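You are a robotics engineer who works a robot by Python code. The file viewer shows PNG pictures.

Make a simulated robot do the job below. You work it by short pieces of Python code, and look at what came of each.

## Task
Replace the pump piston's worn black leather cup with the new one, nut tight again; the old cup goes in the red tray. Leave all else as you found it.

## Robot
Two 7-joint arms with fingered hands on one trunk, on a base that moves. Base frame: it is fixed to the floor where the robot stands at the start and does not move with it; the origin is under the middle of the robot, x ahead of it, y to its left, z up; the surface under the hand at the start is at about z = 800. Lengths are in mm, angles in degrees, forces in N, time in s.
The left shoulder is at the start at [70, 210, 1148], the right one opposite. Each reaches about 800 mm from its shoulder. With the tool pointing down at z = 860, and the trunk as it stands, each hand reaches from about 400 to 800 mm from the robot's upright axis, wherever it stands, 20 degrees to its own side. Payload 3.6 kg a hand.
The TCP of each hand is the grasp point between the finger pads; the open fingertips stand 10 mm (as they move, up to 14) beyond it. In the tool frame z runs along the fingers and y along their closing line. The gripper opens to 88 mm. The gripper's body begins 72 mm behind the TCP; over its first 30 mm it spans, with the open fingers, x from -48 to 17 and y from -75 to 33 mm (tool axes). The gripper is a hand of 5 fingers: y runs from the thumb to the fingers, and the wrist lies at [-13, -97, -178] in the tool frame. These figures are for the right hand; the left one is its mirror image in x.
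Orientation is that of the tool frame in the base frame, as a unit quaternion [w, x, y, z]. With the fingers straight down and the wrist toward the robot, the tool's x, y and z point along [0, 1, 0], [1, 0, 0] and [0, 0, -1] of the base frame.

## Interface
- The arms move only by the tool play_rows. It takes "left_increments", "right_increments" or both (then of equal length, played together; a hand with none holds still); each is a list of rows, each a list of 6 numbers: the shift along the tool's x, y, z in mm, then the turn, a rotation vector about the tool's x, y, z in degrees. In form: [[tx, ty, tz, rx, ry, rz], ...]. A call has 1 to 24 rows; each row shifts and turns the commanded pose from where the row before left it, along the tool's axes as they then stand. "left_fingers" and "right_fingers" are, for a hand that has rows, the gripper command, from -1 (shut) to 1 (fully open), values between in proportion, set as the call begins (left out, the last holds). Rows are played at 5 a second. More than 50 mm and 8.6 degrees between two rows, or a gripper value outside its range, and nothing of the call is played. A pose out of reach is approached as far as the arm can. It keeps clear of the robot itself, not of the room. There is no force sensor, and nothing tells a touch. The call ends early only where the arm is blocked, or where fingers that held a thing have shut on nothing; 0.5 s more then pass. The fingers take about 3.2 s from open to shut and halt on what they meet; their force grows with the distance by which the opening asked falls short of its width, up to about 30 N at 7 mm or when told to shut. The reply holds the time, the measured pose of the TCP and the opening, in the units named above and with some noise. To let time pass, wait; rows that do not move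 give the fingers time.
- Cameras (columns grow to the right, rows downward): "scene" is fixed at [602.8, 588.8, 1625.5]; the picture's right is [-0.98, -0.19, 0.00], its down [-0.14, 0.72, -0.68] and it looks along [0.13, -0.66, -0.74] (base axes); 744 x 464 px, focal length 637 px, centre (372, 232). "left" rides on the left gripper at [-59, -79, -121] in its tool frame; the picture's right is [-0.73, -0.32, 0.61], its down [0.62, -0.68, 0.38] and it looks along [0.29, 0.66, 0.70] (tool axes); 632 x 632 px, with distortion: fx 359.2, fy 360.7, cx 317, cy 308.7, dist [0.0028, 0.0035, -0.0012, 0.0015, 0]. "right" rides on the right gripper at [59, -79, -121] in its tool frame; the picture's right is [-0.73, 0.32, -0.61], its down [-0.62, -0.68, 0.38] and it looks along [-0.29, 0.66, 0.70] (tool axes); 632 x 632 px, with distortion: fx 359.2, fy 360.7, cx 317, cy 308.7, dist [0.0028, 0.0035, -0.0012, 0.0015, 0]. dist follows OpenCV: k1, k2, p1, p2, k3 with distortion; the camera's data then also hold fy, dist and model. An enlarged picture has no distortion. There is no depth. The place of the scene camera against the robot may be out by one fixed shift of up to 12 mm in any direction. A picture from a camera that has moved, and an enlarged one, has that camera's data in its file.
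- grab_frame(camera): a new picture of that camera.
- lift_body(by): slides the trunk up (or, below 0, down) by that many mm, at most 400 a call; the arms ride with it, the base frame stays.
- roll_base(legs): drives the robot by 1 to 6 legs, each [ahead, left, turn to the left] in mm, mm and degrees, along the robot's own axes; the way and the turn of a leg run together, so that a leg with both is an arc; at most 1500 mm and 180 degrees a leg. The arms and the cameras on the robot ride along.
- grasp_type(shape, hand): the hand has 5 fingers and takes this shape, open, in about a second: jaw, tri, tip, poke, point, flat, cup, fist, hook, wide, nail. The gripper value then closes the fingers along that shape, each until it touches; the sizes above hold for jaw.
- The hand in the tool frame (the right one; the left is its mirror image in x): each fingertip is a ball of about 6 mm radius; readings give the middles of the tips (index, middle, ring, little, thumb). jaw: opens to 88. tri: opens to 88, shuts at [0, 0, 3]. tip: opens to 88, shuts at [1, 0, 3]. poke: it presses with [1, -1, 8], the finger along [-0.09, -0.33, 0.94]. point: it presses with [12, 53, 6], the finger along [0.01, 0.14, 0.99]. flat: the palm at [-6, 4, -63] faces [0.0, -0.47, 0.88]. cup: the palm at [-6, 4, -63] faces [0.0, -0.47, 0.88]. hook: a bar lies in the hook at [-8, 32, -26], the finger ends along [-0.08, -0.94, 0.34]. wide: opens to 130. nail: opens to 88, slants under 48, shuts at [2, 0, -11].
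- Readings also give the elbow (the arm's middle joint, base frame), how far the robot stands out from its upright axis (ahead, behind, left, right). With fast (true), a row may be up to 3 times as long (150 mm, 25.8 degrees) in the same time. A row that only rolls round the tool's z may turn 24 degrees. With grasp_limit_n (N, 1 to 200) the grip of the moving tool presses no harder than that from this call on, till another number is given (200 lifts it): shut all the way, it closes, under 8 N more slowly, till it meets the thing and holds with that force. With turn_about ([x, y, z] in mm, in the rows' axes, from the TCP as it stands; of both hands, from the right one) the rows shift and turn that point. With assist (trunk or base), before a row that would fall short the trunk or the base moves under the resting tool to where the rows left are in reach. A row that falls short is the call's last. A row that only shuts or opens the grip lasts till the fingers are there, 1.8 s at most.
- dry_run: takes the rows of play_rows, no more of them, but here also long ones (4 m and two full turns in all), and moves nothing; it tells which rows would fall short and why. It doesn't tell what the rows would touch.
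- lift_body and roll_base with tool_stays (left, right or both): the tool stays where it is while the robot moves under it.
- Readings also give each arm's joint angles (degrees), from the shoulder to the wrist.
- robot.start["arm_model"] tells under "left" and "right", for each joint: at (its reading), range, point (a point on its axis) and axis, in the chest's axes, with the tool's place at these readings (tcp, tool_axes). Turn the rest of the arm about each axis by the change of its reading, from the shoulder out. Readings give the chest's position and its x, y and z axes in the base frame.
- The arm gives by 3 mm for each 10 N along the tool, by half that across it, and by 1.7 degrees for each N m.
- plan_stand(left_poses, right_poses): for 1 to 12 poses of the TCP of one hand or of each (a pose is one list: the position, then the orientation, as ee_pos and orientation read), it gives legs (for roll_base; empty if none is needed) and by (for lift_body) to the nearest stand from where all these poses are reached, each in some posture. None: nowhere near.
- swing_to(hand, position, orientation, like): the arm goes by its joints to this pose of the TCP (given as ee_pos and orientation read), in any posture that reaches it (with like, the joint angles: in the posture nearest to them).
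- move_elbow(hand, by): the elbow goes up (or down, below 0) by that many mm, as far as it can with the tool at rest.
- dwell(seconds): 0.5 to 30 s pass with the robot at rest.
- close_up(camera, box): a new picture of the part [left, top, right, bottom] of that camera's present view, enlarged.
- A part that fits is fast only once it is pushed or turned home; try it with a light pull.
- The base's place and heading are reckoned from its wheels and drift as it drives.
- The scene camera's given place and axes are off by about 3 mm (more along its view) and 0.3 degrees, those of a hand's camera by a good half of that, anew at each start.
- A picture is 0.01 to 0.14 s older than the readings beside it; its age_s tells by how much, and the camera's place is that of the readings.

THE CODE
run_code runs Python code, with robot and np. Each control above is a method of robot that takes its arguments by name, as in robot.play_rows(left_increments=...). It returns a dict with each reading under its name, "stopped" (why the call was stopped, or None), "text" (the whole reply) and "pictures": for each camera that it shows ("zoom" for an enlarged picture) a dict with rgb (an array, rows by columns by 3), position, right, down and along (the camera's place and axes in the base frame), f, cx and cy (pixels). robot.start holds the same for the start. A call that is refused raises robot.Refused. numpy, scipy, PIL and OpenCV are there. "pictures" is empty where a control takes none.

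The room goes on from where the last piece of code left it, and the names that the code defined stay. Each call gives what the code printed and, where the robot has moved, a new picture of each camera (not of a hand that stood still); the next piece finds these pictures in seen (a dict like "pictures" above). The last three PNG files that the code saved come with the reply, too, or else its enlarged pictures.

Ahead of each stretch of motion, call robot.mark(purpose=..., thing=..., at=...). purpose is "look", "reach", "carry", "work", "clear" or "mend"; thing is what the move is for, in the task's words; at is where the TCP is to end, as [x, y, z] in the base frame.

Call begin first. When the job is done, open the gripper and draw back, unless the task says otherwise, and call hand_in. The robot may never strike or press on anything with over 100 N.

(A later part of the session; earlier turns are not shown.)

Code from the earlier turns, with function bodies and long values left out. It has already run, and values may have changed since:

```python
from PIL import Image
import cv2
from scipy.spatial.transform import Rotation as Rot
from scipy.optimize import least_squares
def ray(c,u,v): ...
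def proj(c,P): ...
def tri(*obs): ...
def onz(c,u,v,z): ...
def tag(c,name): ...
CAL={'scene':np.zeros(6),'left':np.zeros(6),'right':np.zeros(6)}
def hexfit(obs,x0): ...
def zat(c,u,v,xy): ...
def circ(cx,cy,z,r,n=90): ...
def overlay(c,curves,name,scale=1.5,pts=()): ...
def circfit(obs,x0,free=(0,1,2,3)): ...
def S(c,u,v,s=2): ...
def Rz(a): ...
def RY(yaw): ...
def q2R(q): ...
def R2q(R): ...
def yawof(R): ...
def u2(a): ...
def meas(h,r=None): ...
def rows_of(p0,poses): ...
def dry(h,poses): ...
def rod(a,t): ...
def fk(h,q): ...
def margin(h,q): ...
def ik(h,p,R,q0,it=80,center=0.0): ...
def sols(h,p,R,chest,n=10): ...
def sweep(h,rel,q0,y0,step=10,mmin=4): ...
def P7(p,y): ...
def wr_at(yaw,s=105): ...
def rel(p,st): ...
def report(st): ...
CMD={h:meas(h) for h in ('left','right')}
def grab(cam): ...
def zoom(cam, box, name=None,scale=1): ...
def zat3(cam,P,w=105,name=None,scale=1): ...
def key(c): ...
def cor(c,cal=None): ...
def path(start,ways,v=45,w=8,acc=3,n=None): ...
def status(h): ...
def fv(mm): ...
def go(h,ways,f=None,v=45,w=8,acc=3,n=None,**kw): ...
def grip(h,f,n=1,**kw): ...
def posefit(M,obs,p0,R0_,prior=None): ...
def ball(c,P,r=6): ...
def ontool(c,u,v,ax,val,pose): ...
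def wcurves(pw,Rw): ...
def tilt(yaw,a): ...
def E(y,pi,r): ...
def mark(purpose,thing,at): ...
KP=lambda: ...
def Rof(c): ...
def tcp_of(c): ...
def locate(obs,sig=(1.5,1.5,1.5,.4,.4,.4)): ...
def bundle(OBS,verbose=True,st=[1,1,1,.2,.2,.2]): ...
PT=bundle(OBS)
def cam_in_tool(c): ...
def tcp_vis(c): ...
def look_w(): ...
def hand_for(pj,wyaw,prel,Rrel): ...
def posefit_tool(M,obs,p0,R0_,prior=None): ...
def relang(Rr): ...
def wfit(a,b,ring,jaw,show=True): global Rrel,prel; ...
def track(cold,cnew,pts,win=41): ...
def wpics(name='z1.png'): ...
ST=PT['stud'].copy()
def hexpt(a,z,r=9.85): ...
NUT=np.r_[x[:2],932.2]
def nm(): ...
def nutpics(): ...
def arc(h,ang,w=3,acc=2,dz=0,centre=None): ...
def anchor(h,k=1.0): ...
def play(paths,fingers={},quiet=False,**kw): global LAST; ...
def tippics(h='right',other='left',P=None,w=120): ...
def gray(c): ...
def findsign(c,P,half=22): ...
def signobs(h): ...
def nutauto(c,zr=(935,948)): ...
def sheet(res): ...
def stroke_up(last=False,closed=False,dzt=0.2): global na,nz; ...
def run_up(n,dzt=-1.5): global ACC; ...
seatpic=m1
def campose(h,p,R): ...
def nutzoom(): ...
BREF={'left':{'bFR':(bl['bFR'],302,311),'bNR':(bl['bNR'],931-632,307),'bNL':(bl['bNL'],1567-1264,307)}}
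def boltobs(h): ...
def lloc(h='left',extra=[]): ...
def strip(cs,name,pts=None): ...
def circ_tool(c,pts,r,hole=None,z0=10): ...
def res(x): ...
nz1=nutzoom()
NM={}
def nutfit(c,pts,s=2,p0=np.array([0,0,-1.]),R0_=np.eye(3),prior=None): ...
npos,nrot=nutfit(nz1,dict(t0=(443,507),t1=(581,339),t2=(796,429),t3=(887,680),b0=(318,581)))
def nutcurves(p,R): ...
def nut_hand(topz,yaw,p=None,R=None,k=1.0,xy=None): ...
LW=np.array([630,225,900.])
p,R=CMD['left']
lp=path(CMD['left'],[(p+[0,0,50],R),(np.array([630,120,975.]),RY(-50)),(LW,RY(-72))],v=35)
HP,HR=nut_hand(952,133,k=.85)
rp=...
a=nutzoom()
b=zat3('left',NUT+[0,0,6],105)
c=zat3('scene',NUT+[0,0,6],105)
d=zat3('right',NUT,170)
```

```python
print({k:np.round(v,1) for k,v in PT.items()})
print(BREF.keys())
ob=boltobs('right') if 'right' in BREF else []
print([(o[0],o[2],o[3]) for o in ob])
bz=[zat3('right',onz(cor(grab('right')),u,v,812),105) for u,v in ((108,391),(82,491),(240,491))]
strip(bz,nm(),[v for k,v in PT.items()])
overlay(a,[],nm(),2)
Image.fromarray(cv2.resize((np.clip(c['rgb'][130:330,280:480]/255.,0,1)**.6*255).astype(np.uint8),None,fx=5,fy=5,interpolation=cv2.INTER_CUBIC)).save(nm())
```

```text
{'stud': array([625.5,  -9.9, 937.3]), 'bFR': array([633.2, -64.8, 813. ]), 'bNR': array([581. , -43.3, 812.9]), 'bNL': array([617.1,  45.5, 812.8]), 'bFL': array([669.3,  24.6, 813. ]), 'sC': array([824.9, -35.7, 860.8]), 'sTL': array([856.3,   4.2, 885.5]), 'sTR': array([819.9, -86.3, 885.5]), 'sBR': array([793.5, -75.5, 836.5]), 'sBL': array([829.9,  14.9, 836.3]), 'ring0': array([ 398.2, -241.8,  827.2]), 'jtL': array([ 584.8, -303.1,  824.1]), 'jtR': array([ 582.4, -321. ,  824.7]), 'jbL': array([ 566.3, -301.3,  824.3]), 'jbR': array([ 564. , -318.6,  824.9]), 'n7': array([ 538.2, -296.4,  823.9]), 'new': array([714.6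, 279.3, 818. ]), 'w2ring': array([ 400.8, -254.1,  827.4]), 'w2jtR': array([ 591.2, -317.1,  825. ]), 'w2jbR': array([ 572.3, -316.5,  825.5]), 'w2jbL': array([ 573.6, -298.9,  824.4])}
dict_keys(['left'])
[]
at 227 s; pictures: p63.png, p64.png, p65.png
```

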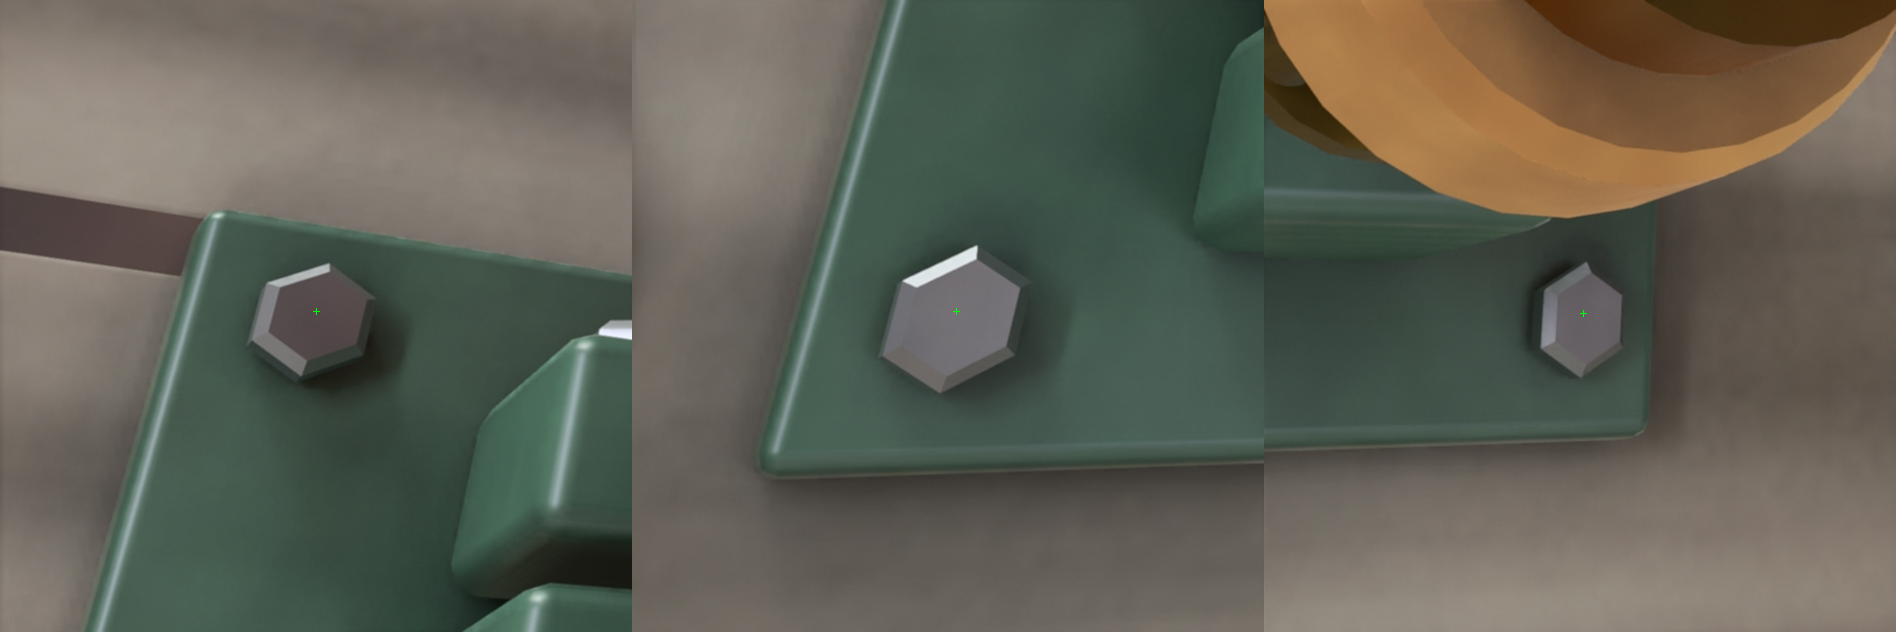

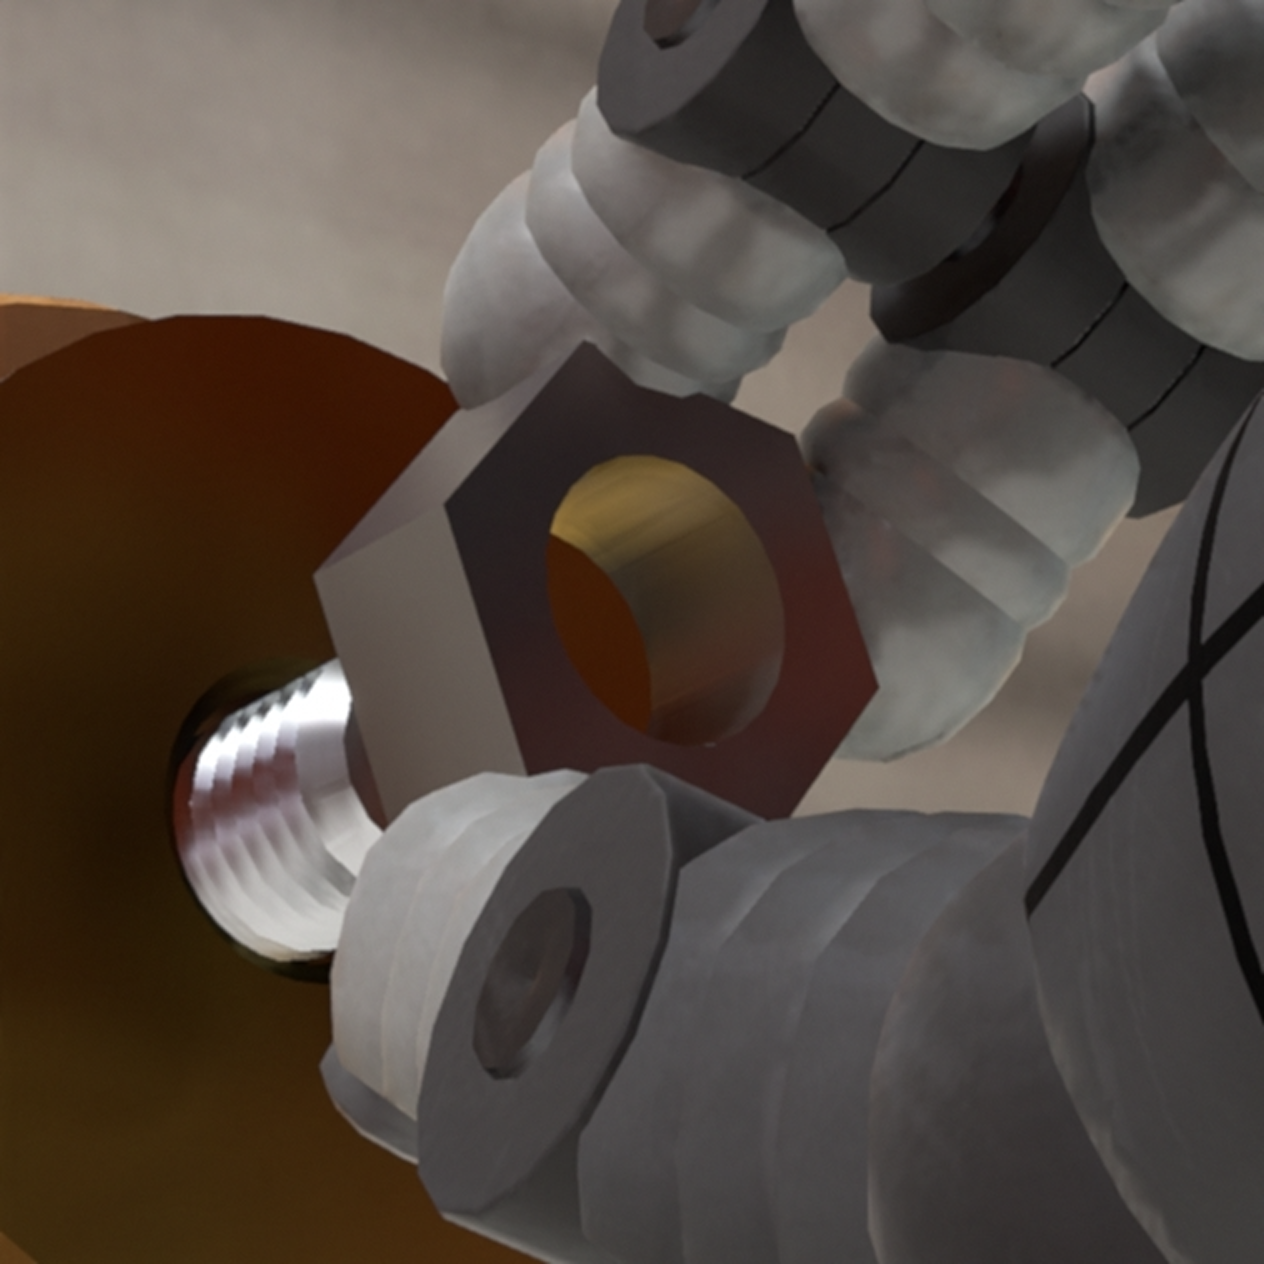

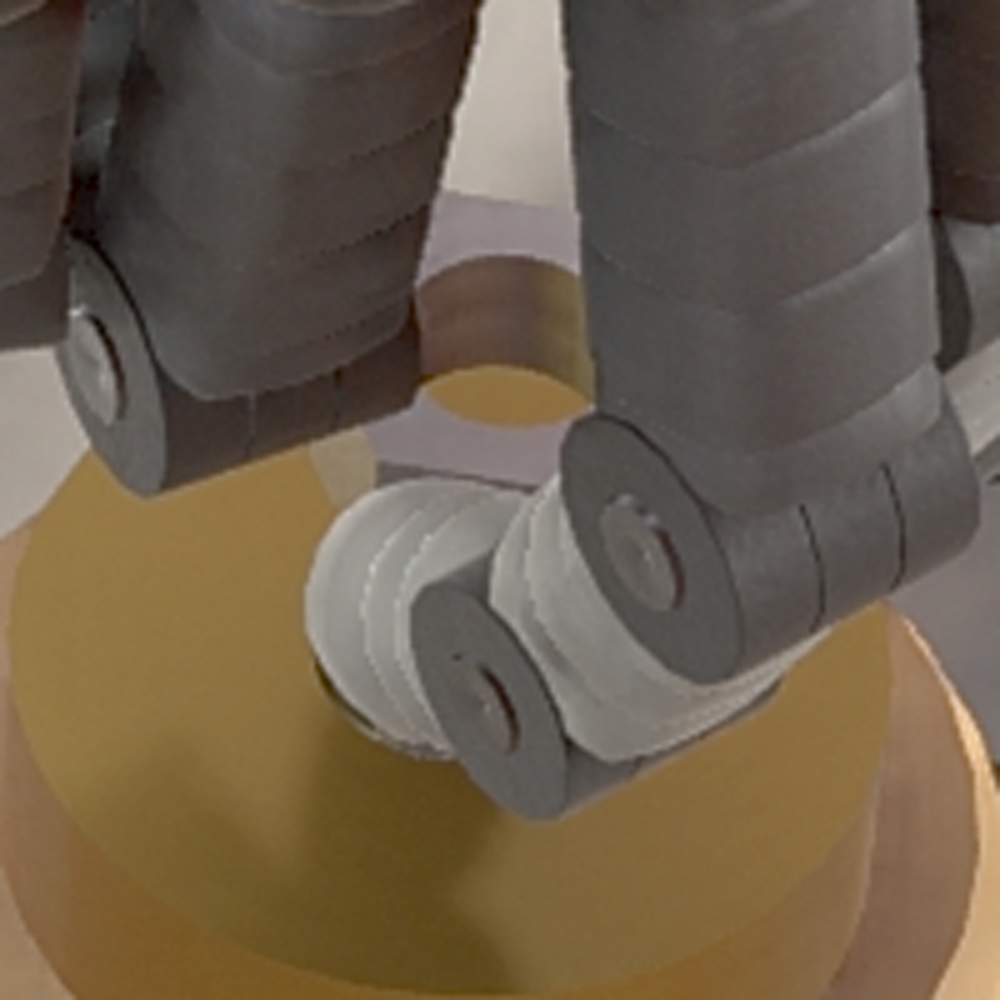

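```python
npos,nrot=nutfit(a,dict(t0=(444,505),t1=(585,339),t2=(794,435),t3=(879,687),b0=(313,576)))
BREF['right']={'bNR':(bz[0],318.2,316.3),'bFR':(bz[1],329.2,316.3),'bFL':(bz[2],324.2,316)}
def locate2(obs,rings,extra=None,sig=(1.5,1.5,1.5,.3,.3,.3)):
    k=key(obs[0][1])
    def res(x):
        cal=dict(CAL);cal[k]=x[:6];r=[x[:6]/np.array(sig)]
        r+=[(proj(cor(c,cal),PT[n] if isinstance(n,str) else n)[0]-[u,v])/1.5 for n,c,u,v in obs]
        for i,(C,rad,sc,sr,pts) in enumerate(rings):
            e=x[6+3*i:9+3*i];r.append(e/[sc,sc,sr])
            r.append([(np.linalg.norm(onz(cor(c,cal),u,v,C[2])[:2]-C[:2]-e[:2])-rad-e[2])/.12 for c,u,v in pts])
        if extra:
            a_=cor(obs[0][1],cal);b_=cam_in_tool(obs[0][1]);R=Rof(a_)@Rof(b_).T;p=a_['position']-R@b_['position']
            for m,c,u,v in extra:r.append((proj(cor(c),p+R@m)[0]-[u,v])/1.2)
        return np.concatenate(r)
    s=least_squares(res,np.zeros(6+3*len(rings)));CAL[k]=s.x[:6];print('station',s.x,'res',s.fun[6:])
    return tcp_vis(obs[0][1])
ob=[(k,)+v for k,v in BREF['right'].items()]
rings=[(ST,3.7,.05,.15,[S(a,*q) for q in ((352,700),(346,735),(350,770),(366,808),(383,828))]),(np.r_[NUT[:2],928],21.1,.4,.1,[S(d,*q) for q in ((298,630),(318,440),(560,322),(700,375),(330,770),(420,915),(620,1010),(790,945))])]
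for ex in (None,[(npos,c,381.6,197.8)]):
    pt,Rt=locate2(ob,rings,ex)
    print('tcp',pt,'cmd',CMD['right'][0],np.degrees(Rot.from_matrix(Rt@CMD['right'][1].T).as_rotvec()),'nut top',pt+Rt@npos,'bottom',pt+Rt@(npos+8*nrot[:,2]),'axis',Rt@nrot[:,2])
print(onz(cor(c),381.6,197.8,(pt+Rt@npos)[2]))
overlay(cor(c),nutcurves(pt+Rt@npos,Rt@nrot)+[circ(*NUT[:2],928,21.1)],nm(),2.5)
overlay(cor(d),[circ(*NUT[:2],928,21.1),circ(*ST,3.7),circ(*ST[:2],928,5)],nm(),2)
```

```text
top [ 2.27 -1.78 -2.53] axis [ 0.01 -0.07  1.  ] tilt 4.08765317413819 rotvec [  3.85   1.4  -16.19] bottom [ 2.38 -2.34  5.44] res 0.6561454689752395
station [ 0.12 -1.54  0.23  0.48  0.25 -0.12  0.02 -0.01  0.07 -0.16  0.01 -0.12] res [ 0.56  0.04  0.24  0.78 -1.3   0.17  0.34 -0.13  0.47 -0.13 -0.46 -0.19  0.52  0.63 -0.4   0.02 -1.16 -3.58  9.01 -0.3  -4.11 -4.66 -1.26  1.88  1.63]
tcp [624.99  -7.31 951.18] cmd [625.76  -7.26 949.67] [ 0.43  0.1  -0.34] nut top [624.66 -10.26 953.61] bottom [624.53 -10.41 945.62] axis [-0.02 -0.02 -1.  ]
station [-0.21 -0.3  -1.24  0.15  0.15 -0.11 -0.   -0.    0.03 -0.24  0.08 -0.32] res [ 0.14 -1.52 -1.26  1.37  1.19  0.56 -0.03 -0.01  0.19  0.39 -0.22 -0.26  0.14  0.1  -0.6   0.2  -3.15 -3.67  9.08 -0.52 -4.93 -4.94 -1.63  1.59  1.23 -1.57
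 -3.12]
tcp [624.69  -6.17 949.77] cmd [625.76  -7.26 949.67] [ 0.1   0.   -0.32] nut top [624.36  -9.1  952.22] bottom [624.24  -9.29 944.22] axis [-0.01 -0.02 -1.  ]
[623.78  -8.03 952.22]
at 227 s; pictures: p66.png, p67.png
```

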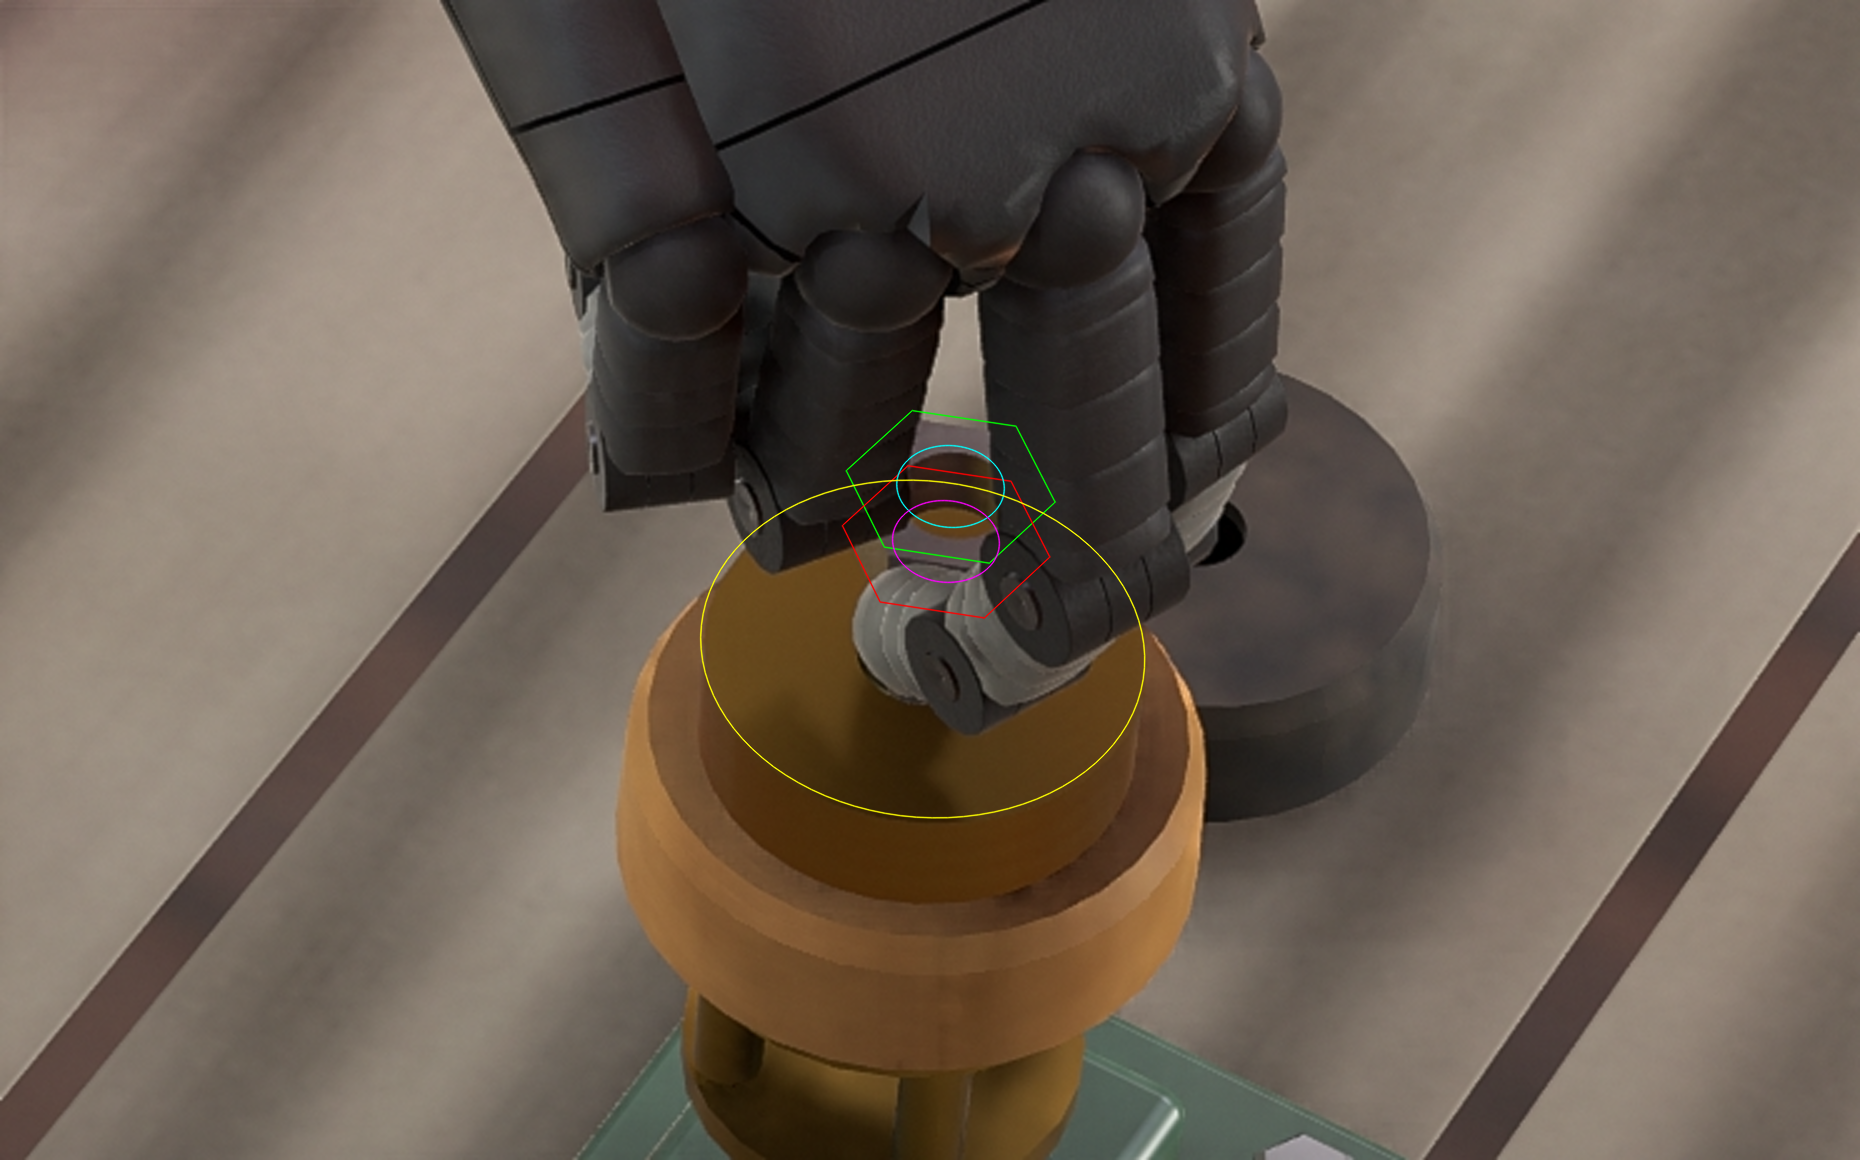

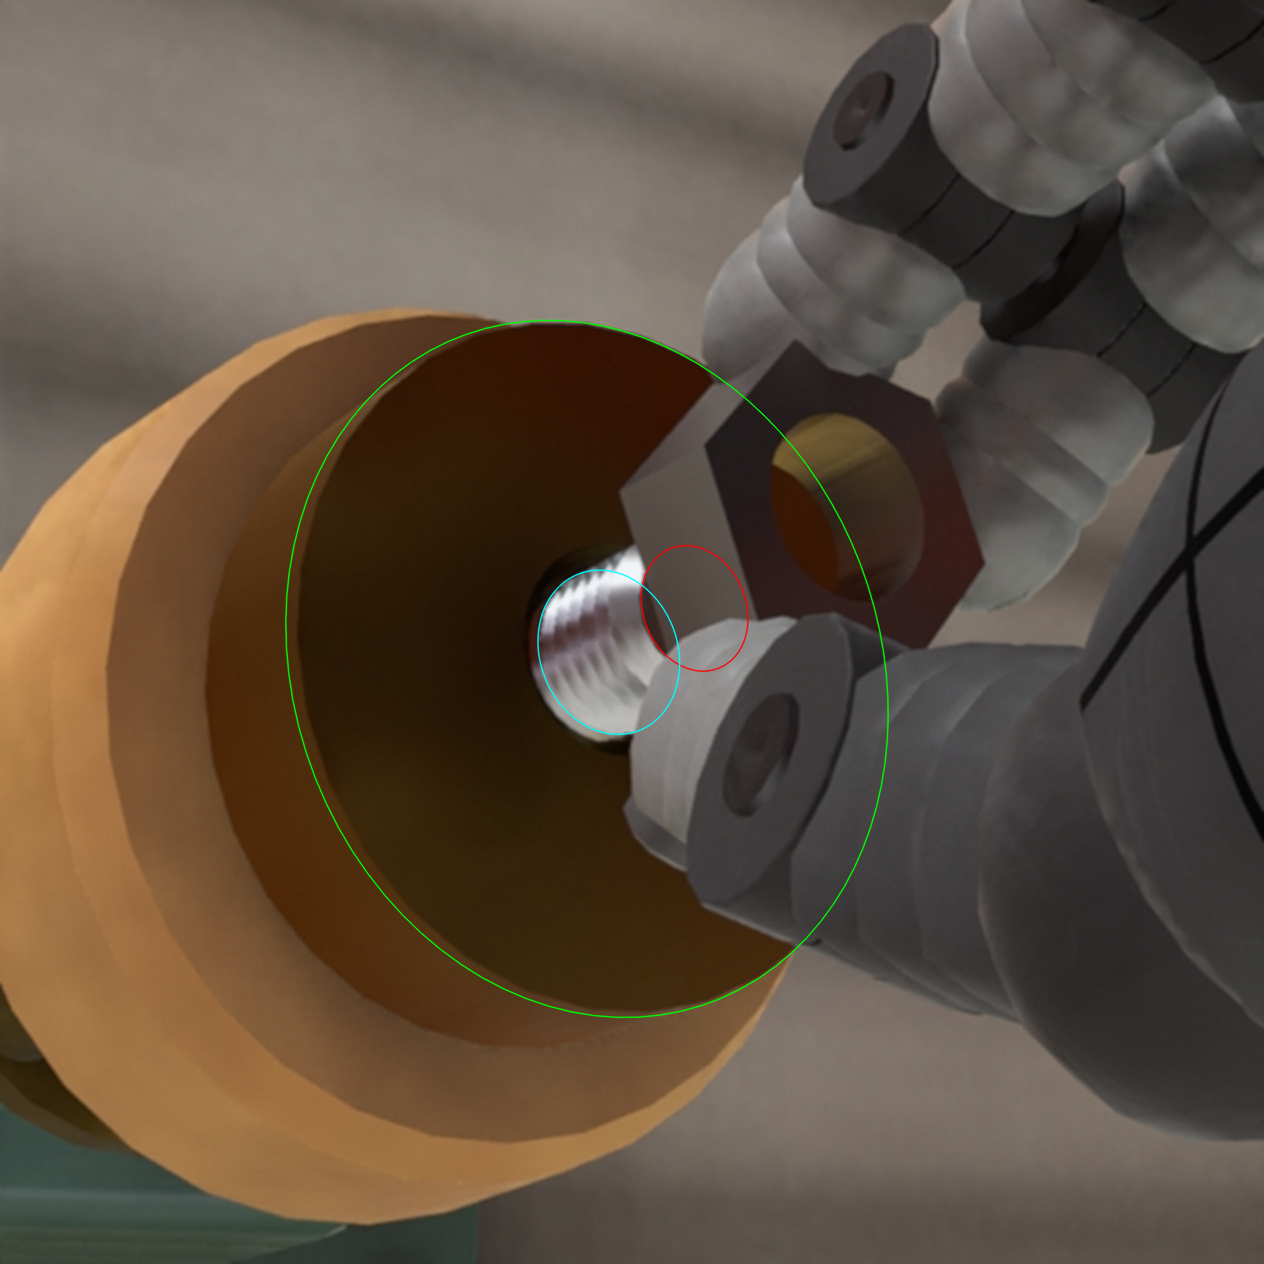

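```python
rings[1][4].pop(1)
pt,Rt=locate2(ob,rings)
print('tcp',pt,'cmd',CMD['right'][0],'nut top',pt+Rt@npos)
u,v=proj(cam_in_tool(a),npos)[0]
T,e=tri((cor(a),u,v),(cor(c),381.6,197.8));print(T,e,'in tool',Rt.T@(T-pt))
# left camera as third view
lo=boltobs('left')+signobs('left');print([o[0] for o in lo])
Image.fromarray(cv2.resize((np.clip(b['rgb'][120:420,160:460]/255.,0,1)**.7*255).astype(np.uint8),None,fx=4,fy=4,interpolation=cv2.INTER_CUBIC)).save(nm())
```

```text
station [ 0.01 -1.49  0.23  0.45  0.19 -0.14  0.   -0.    0.04  0.06  0.31 -0.2 ] res [ 0.64 -0.15  0.41  0.57 -1.3  -0.21  0.04 -0.03  0.26  0.32 -0.28 -0.27  0.21  0.23  0.15  0.77 -2.04 -0.08  2.43 -3.02 -2.09 -0.1   0.98 -0.56]
tcp [624.89  -7.27 951.2 ] cmd [625.76  -7.26 949.67] nut top [624.56 -10.22 953.64]
[624.04  -8.49 951.65] [0.24, 0.24] in tool [ 1.46 -0.29 -0.46]
['sC', 'sBR', 'sTR']
at 227 s; pictures: p68.png
```

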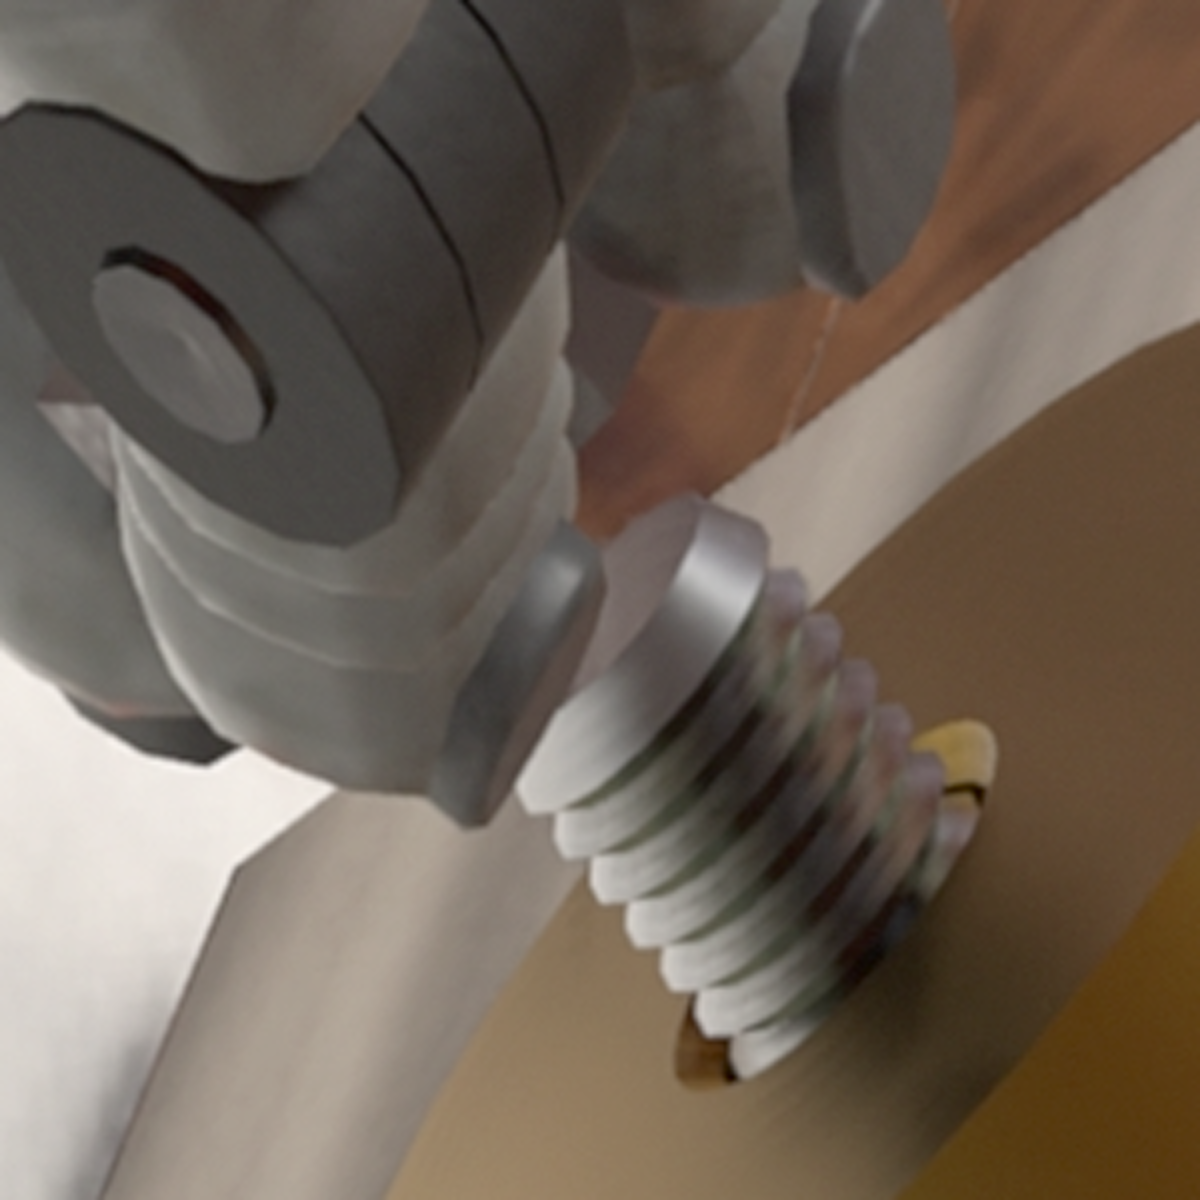

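```python
locate(lo+[('stud',b,160+625/4-.4,120+605/4-.4)],sig=(1,1,1,.2,.2,.2))
Rn=Rt@nrot
print([(k,np.round((proj(cor(b),T+Rn@m)[0]-[160,120]+.4)*4)) for k,m in NM.items()])
Bn=T+8*Rn[:,2];dv=np.r_[ST[:2]-Bn[:2],945.8-T[2]];print(dv)
p,R=CMD['right'];go('right',[(p+dv*[1,1,.5],R),(p+dv,R)],v=2.5,acc=1)
a=nutzoom();b=zat3('left',NUT+[0,0,6],105);c=zat3('scene',NUT+[0,0,6],105);strip([a,b,c],nm(),[ST])
def crop(c,x,y,w,s,g=.7): return cv2.resize((np.clip(c['rgb'][y:y+w,x:x+w]/255.,0,1)**g*255).astype(np.uint8),None,fx=s,fy=s,interpolation=cv2.INTER_CUBIC)
Image.fromarray(np.hstack([crop(b,160,120,300,3),crop(c,285,140,180,5)])).save(nm())
overlay(cor(c),nutcurves(T+dv,Rn),nm(),2.5)
```

```text
station [ 0.51  0.09 -0.72  0.02 -0.01 -0.04] res [ 0.04  0.61  0.31 -0.54 -0.2  -0.66 -0.06  0.41]
[('t0', array([ 429., -143.])), ('b0', array([633., 119.])), ('t1', array([ 554., -151.])), ('b1', array([761., 119.])), ('t2', array([423., 126.])), ('b2', array([635., 392.])), ('t3', array([171., 400.])), ('b3', array([384., 655.])), ('t4', array([ 58., 393.])), ('b4', array([268., 640.])), ('t5', array([185., 126.])), ('b5', array([391., 378.]))]
[ 1.61 -1.27 -5.85]
right t 228.3 pos [627.9  -6.3 944.6] yaw 132.58 err [0.53 2.22 0.78] [-0.17 -0.11 -0.4 ] w 8.6 q [  97.   30. -106.   83.  139.  -76.  -90.] stop None
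at 228 s; pictures: scene, right, p69.png, p70.png, p71.png
```

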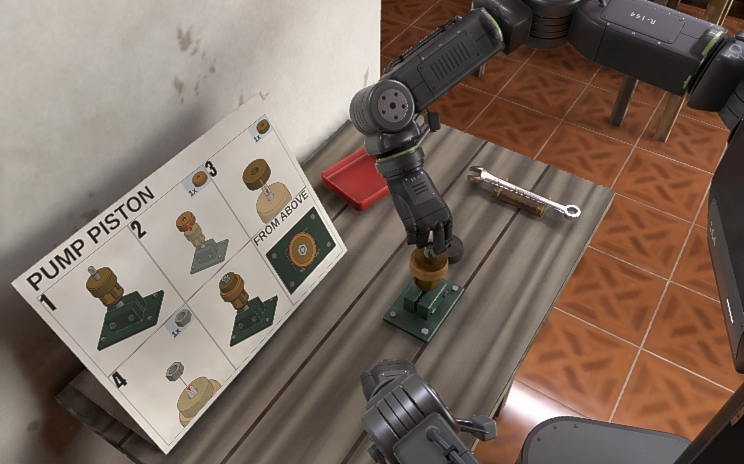

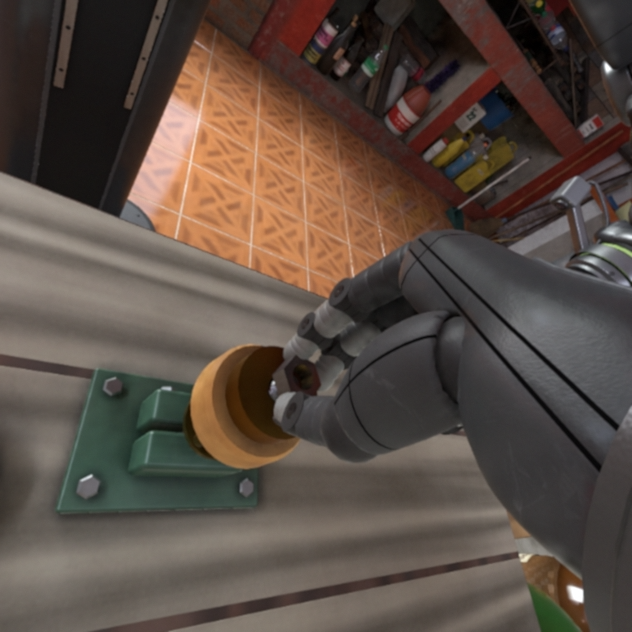

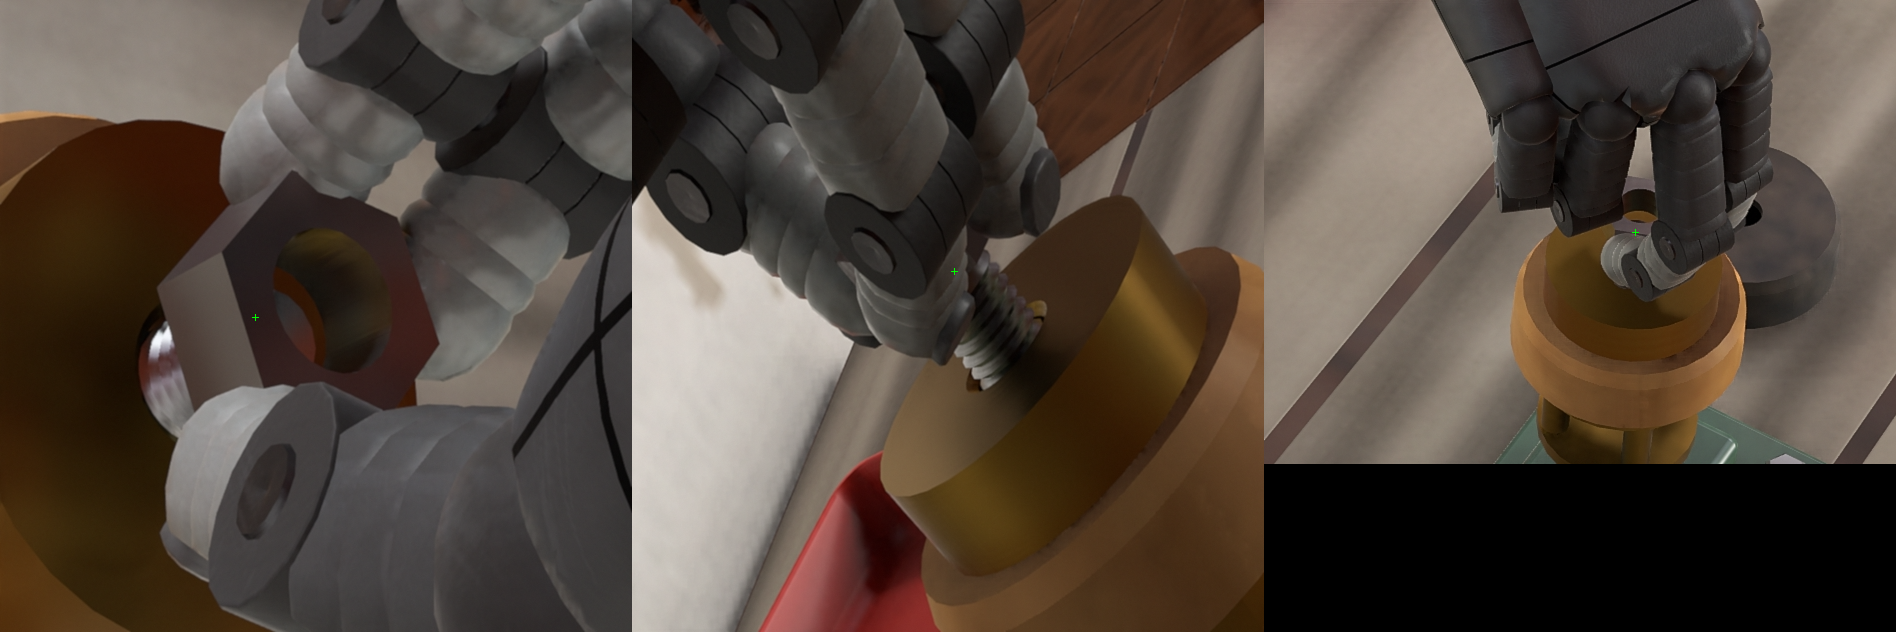

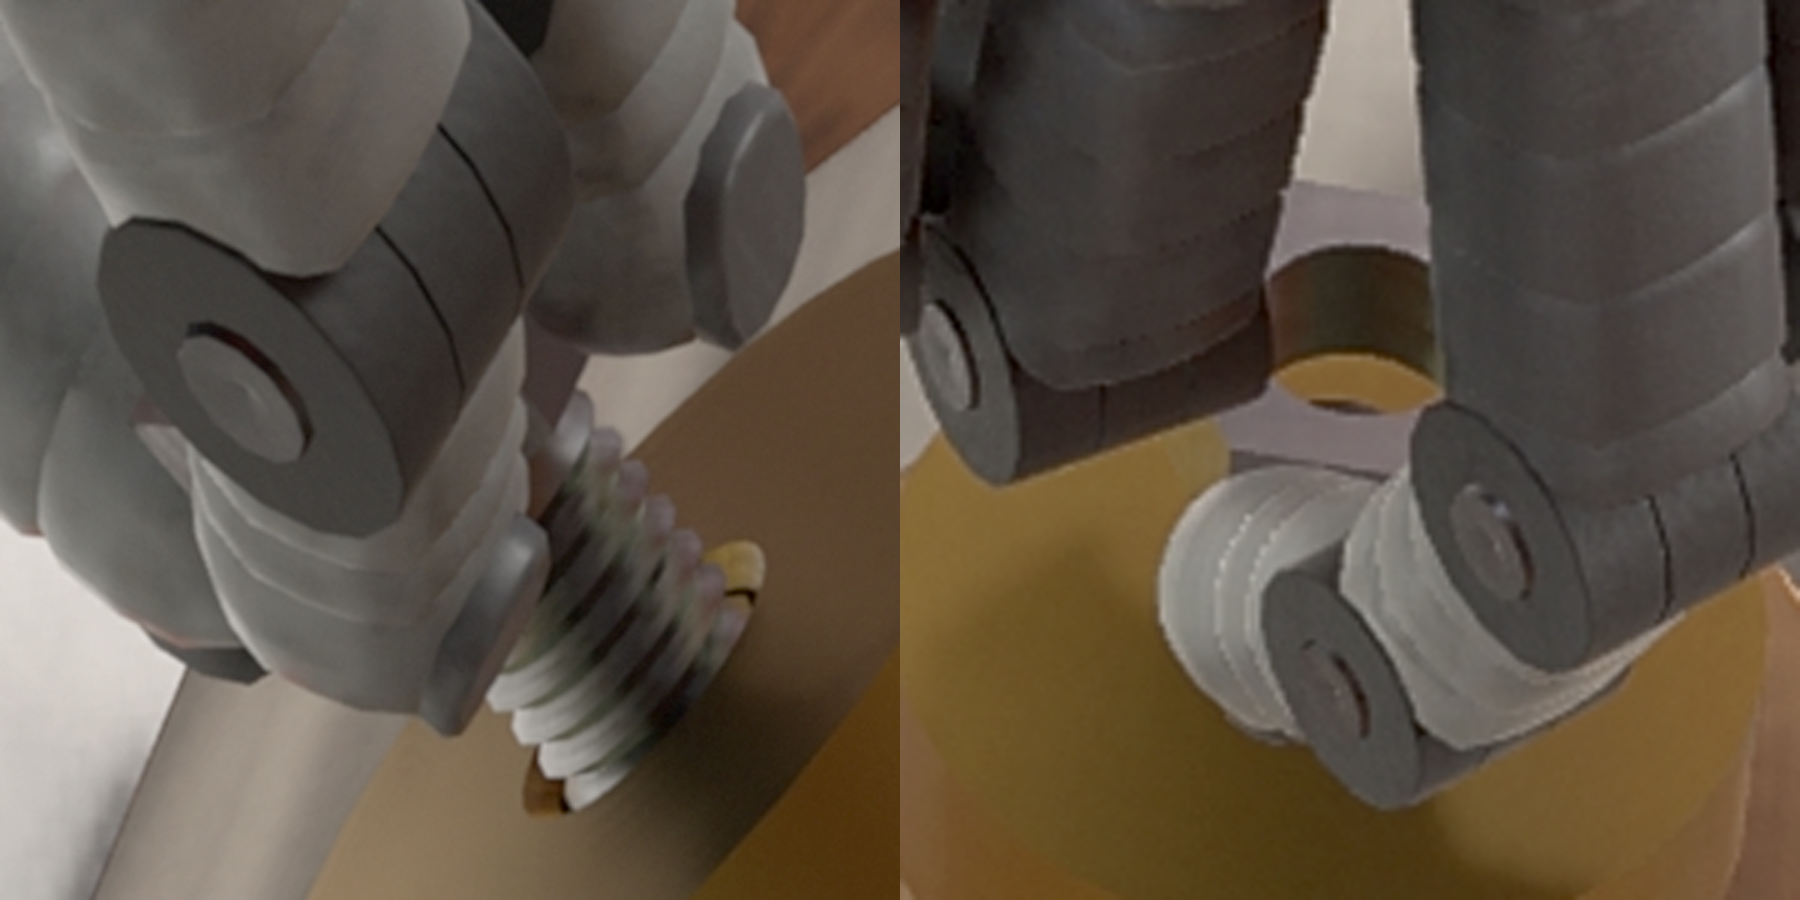

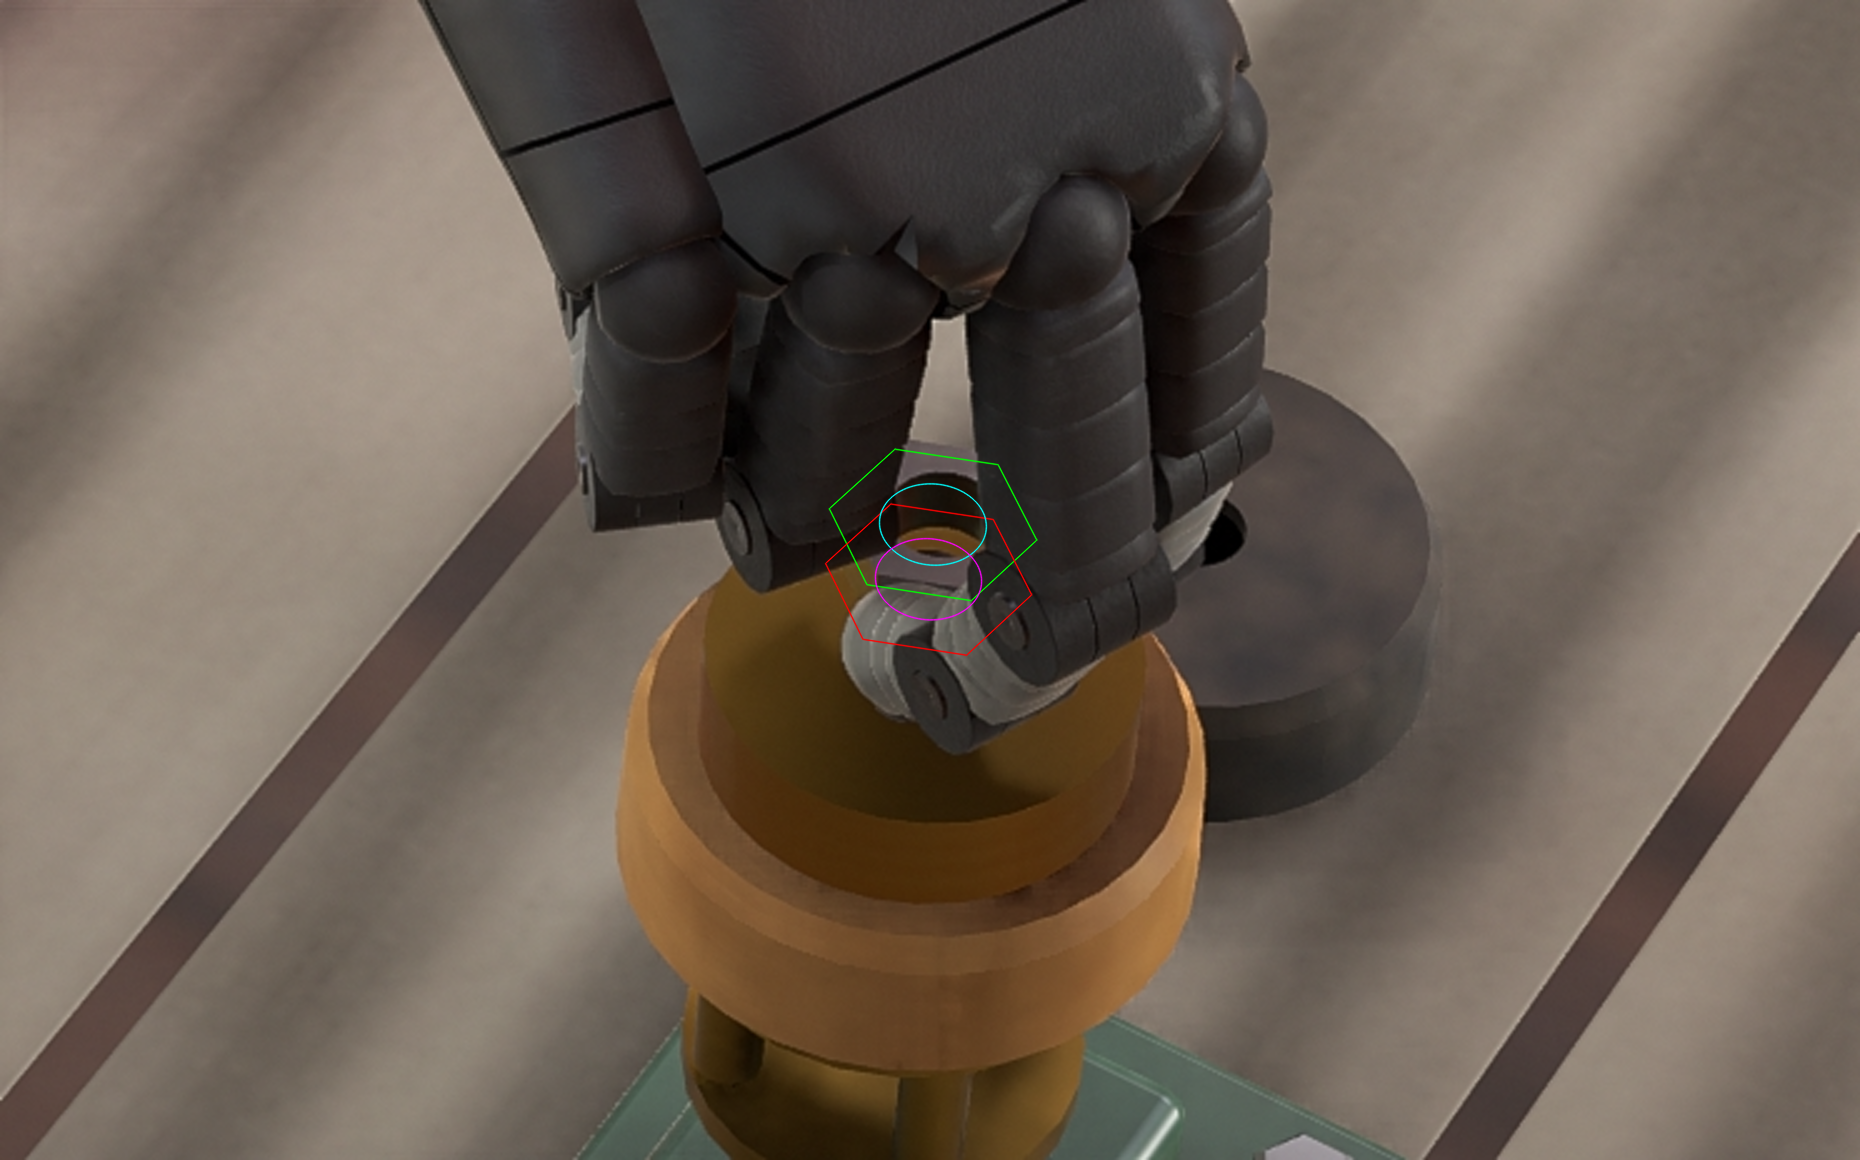

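```python
ob=boltobs('right');print([(o[0],o[2],o[3]) for o in ob])
Image.fromarray(crop(a,120,160,340,4,.6)).save(nm())
print(tri((cor(b),204,260.7),(cor(c),377.6,205.6)))
def f_(x): return np.r_[(proj(cor(b),x+Rn@NM['t4'])[0]-[204,260.7])/7.6,(proj(cor(c),x)[0]-[377.6,205.6])/4.2]
s=least_squares(f_,T+dv);print(s.x,s.fun)
bz=[zat3('right',PT[k],105) for k in ('bNR','bFR','bFL')];strip(bz,nm(),[PT[k] for k in ('bNR','bFR','bFL')])
overlay(cor(b),nutcurves(s.x,Rn)+[circ(*ST[:2],z,5) for z in (936,928)]+[circ(*ST[:2],928,21)],nm(),2.5)
```

```text
[('bNR', np.float64(313.5485293114061), np.float64(337.15242251240704)), ('bFR', np.float64(315.6544888403589), np.float64(344.69114274628237))]
(array([628.9 ,  -5.27, 949.36]), [4.89, 4.89])
[625.09 -10.02 946.71] [ 0.26 -0.35 -0.52  0.15]
at 228 s; pictures: p72.png, p73.png, p74.png
```

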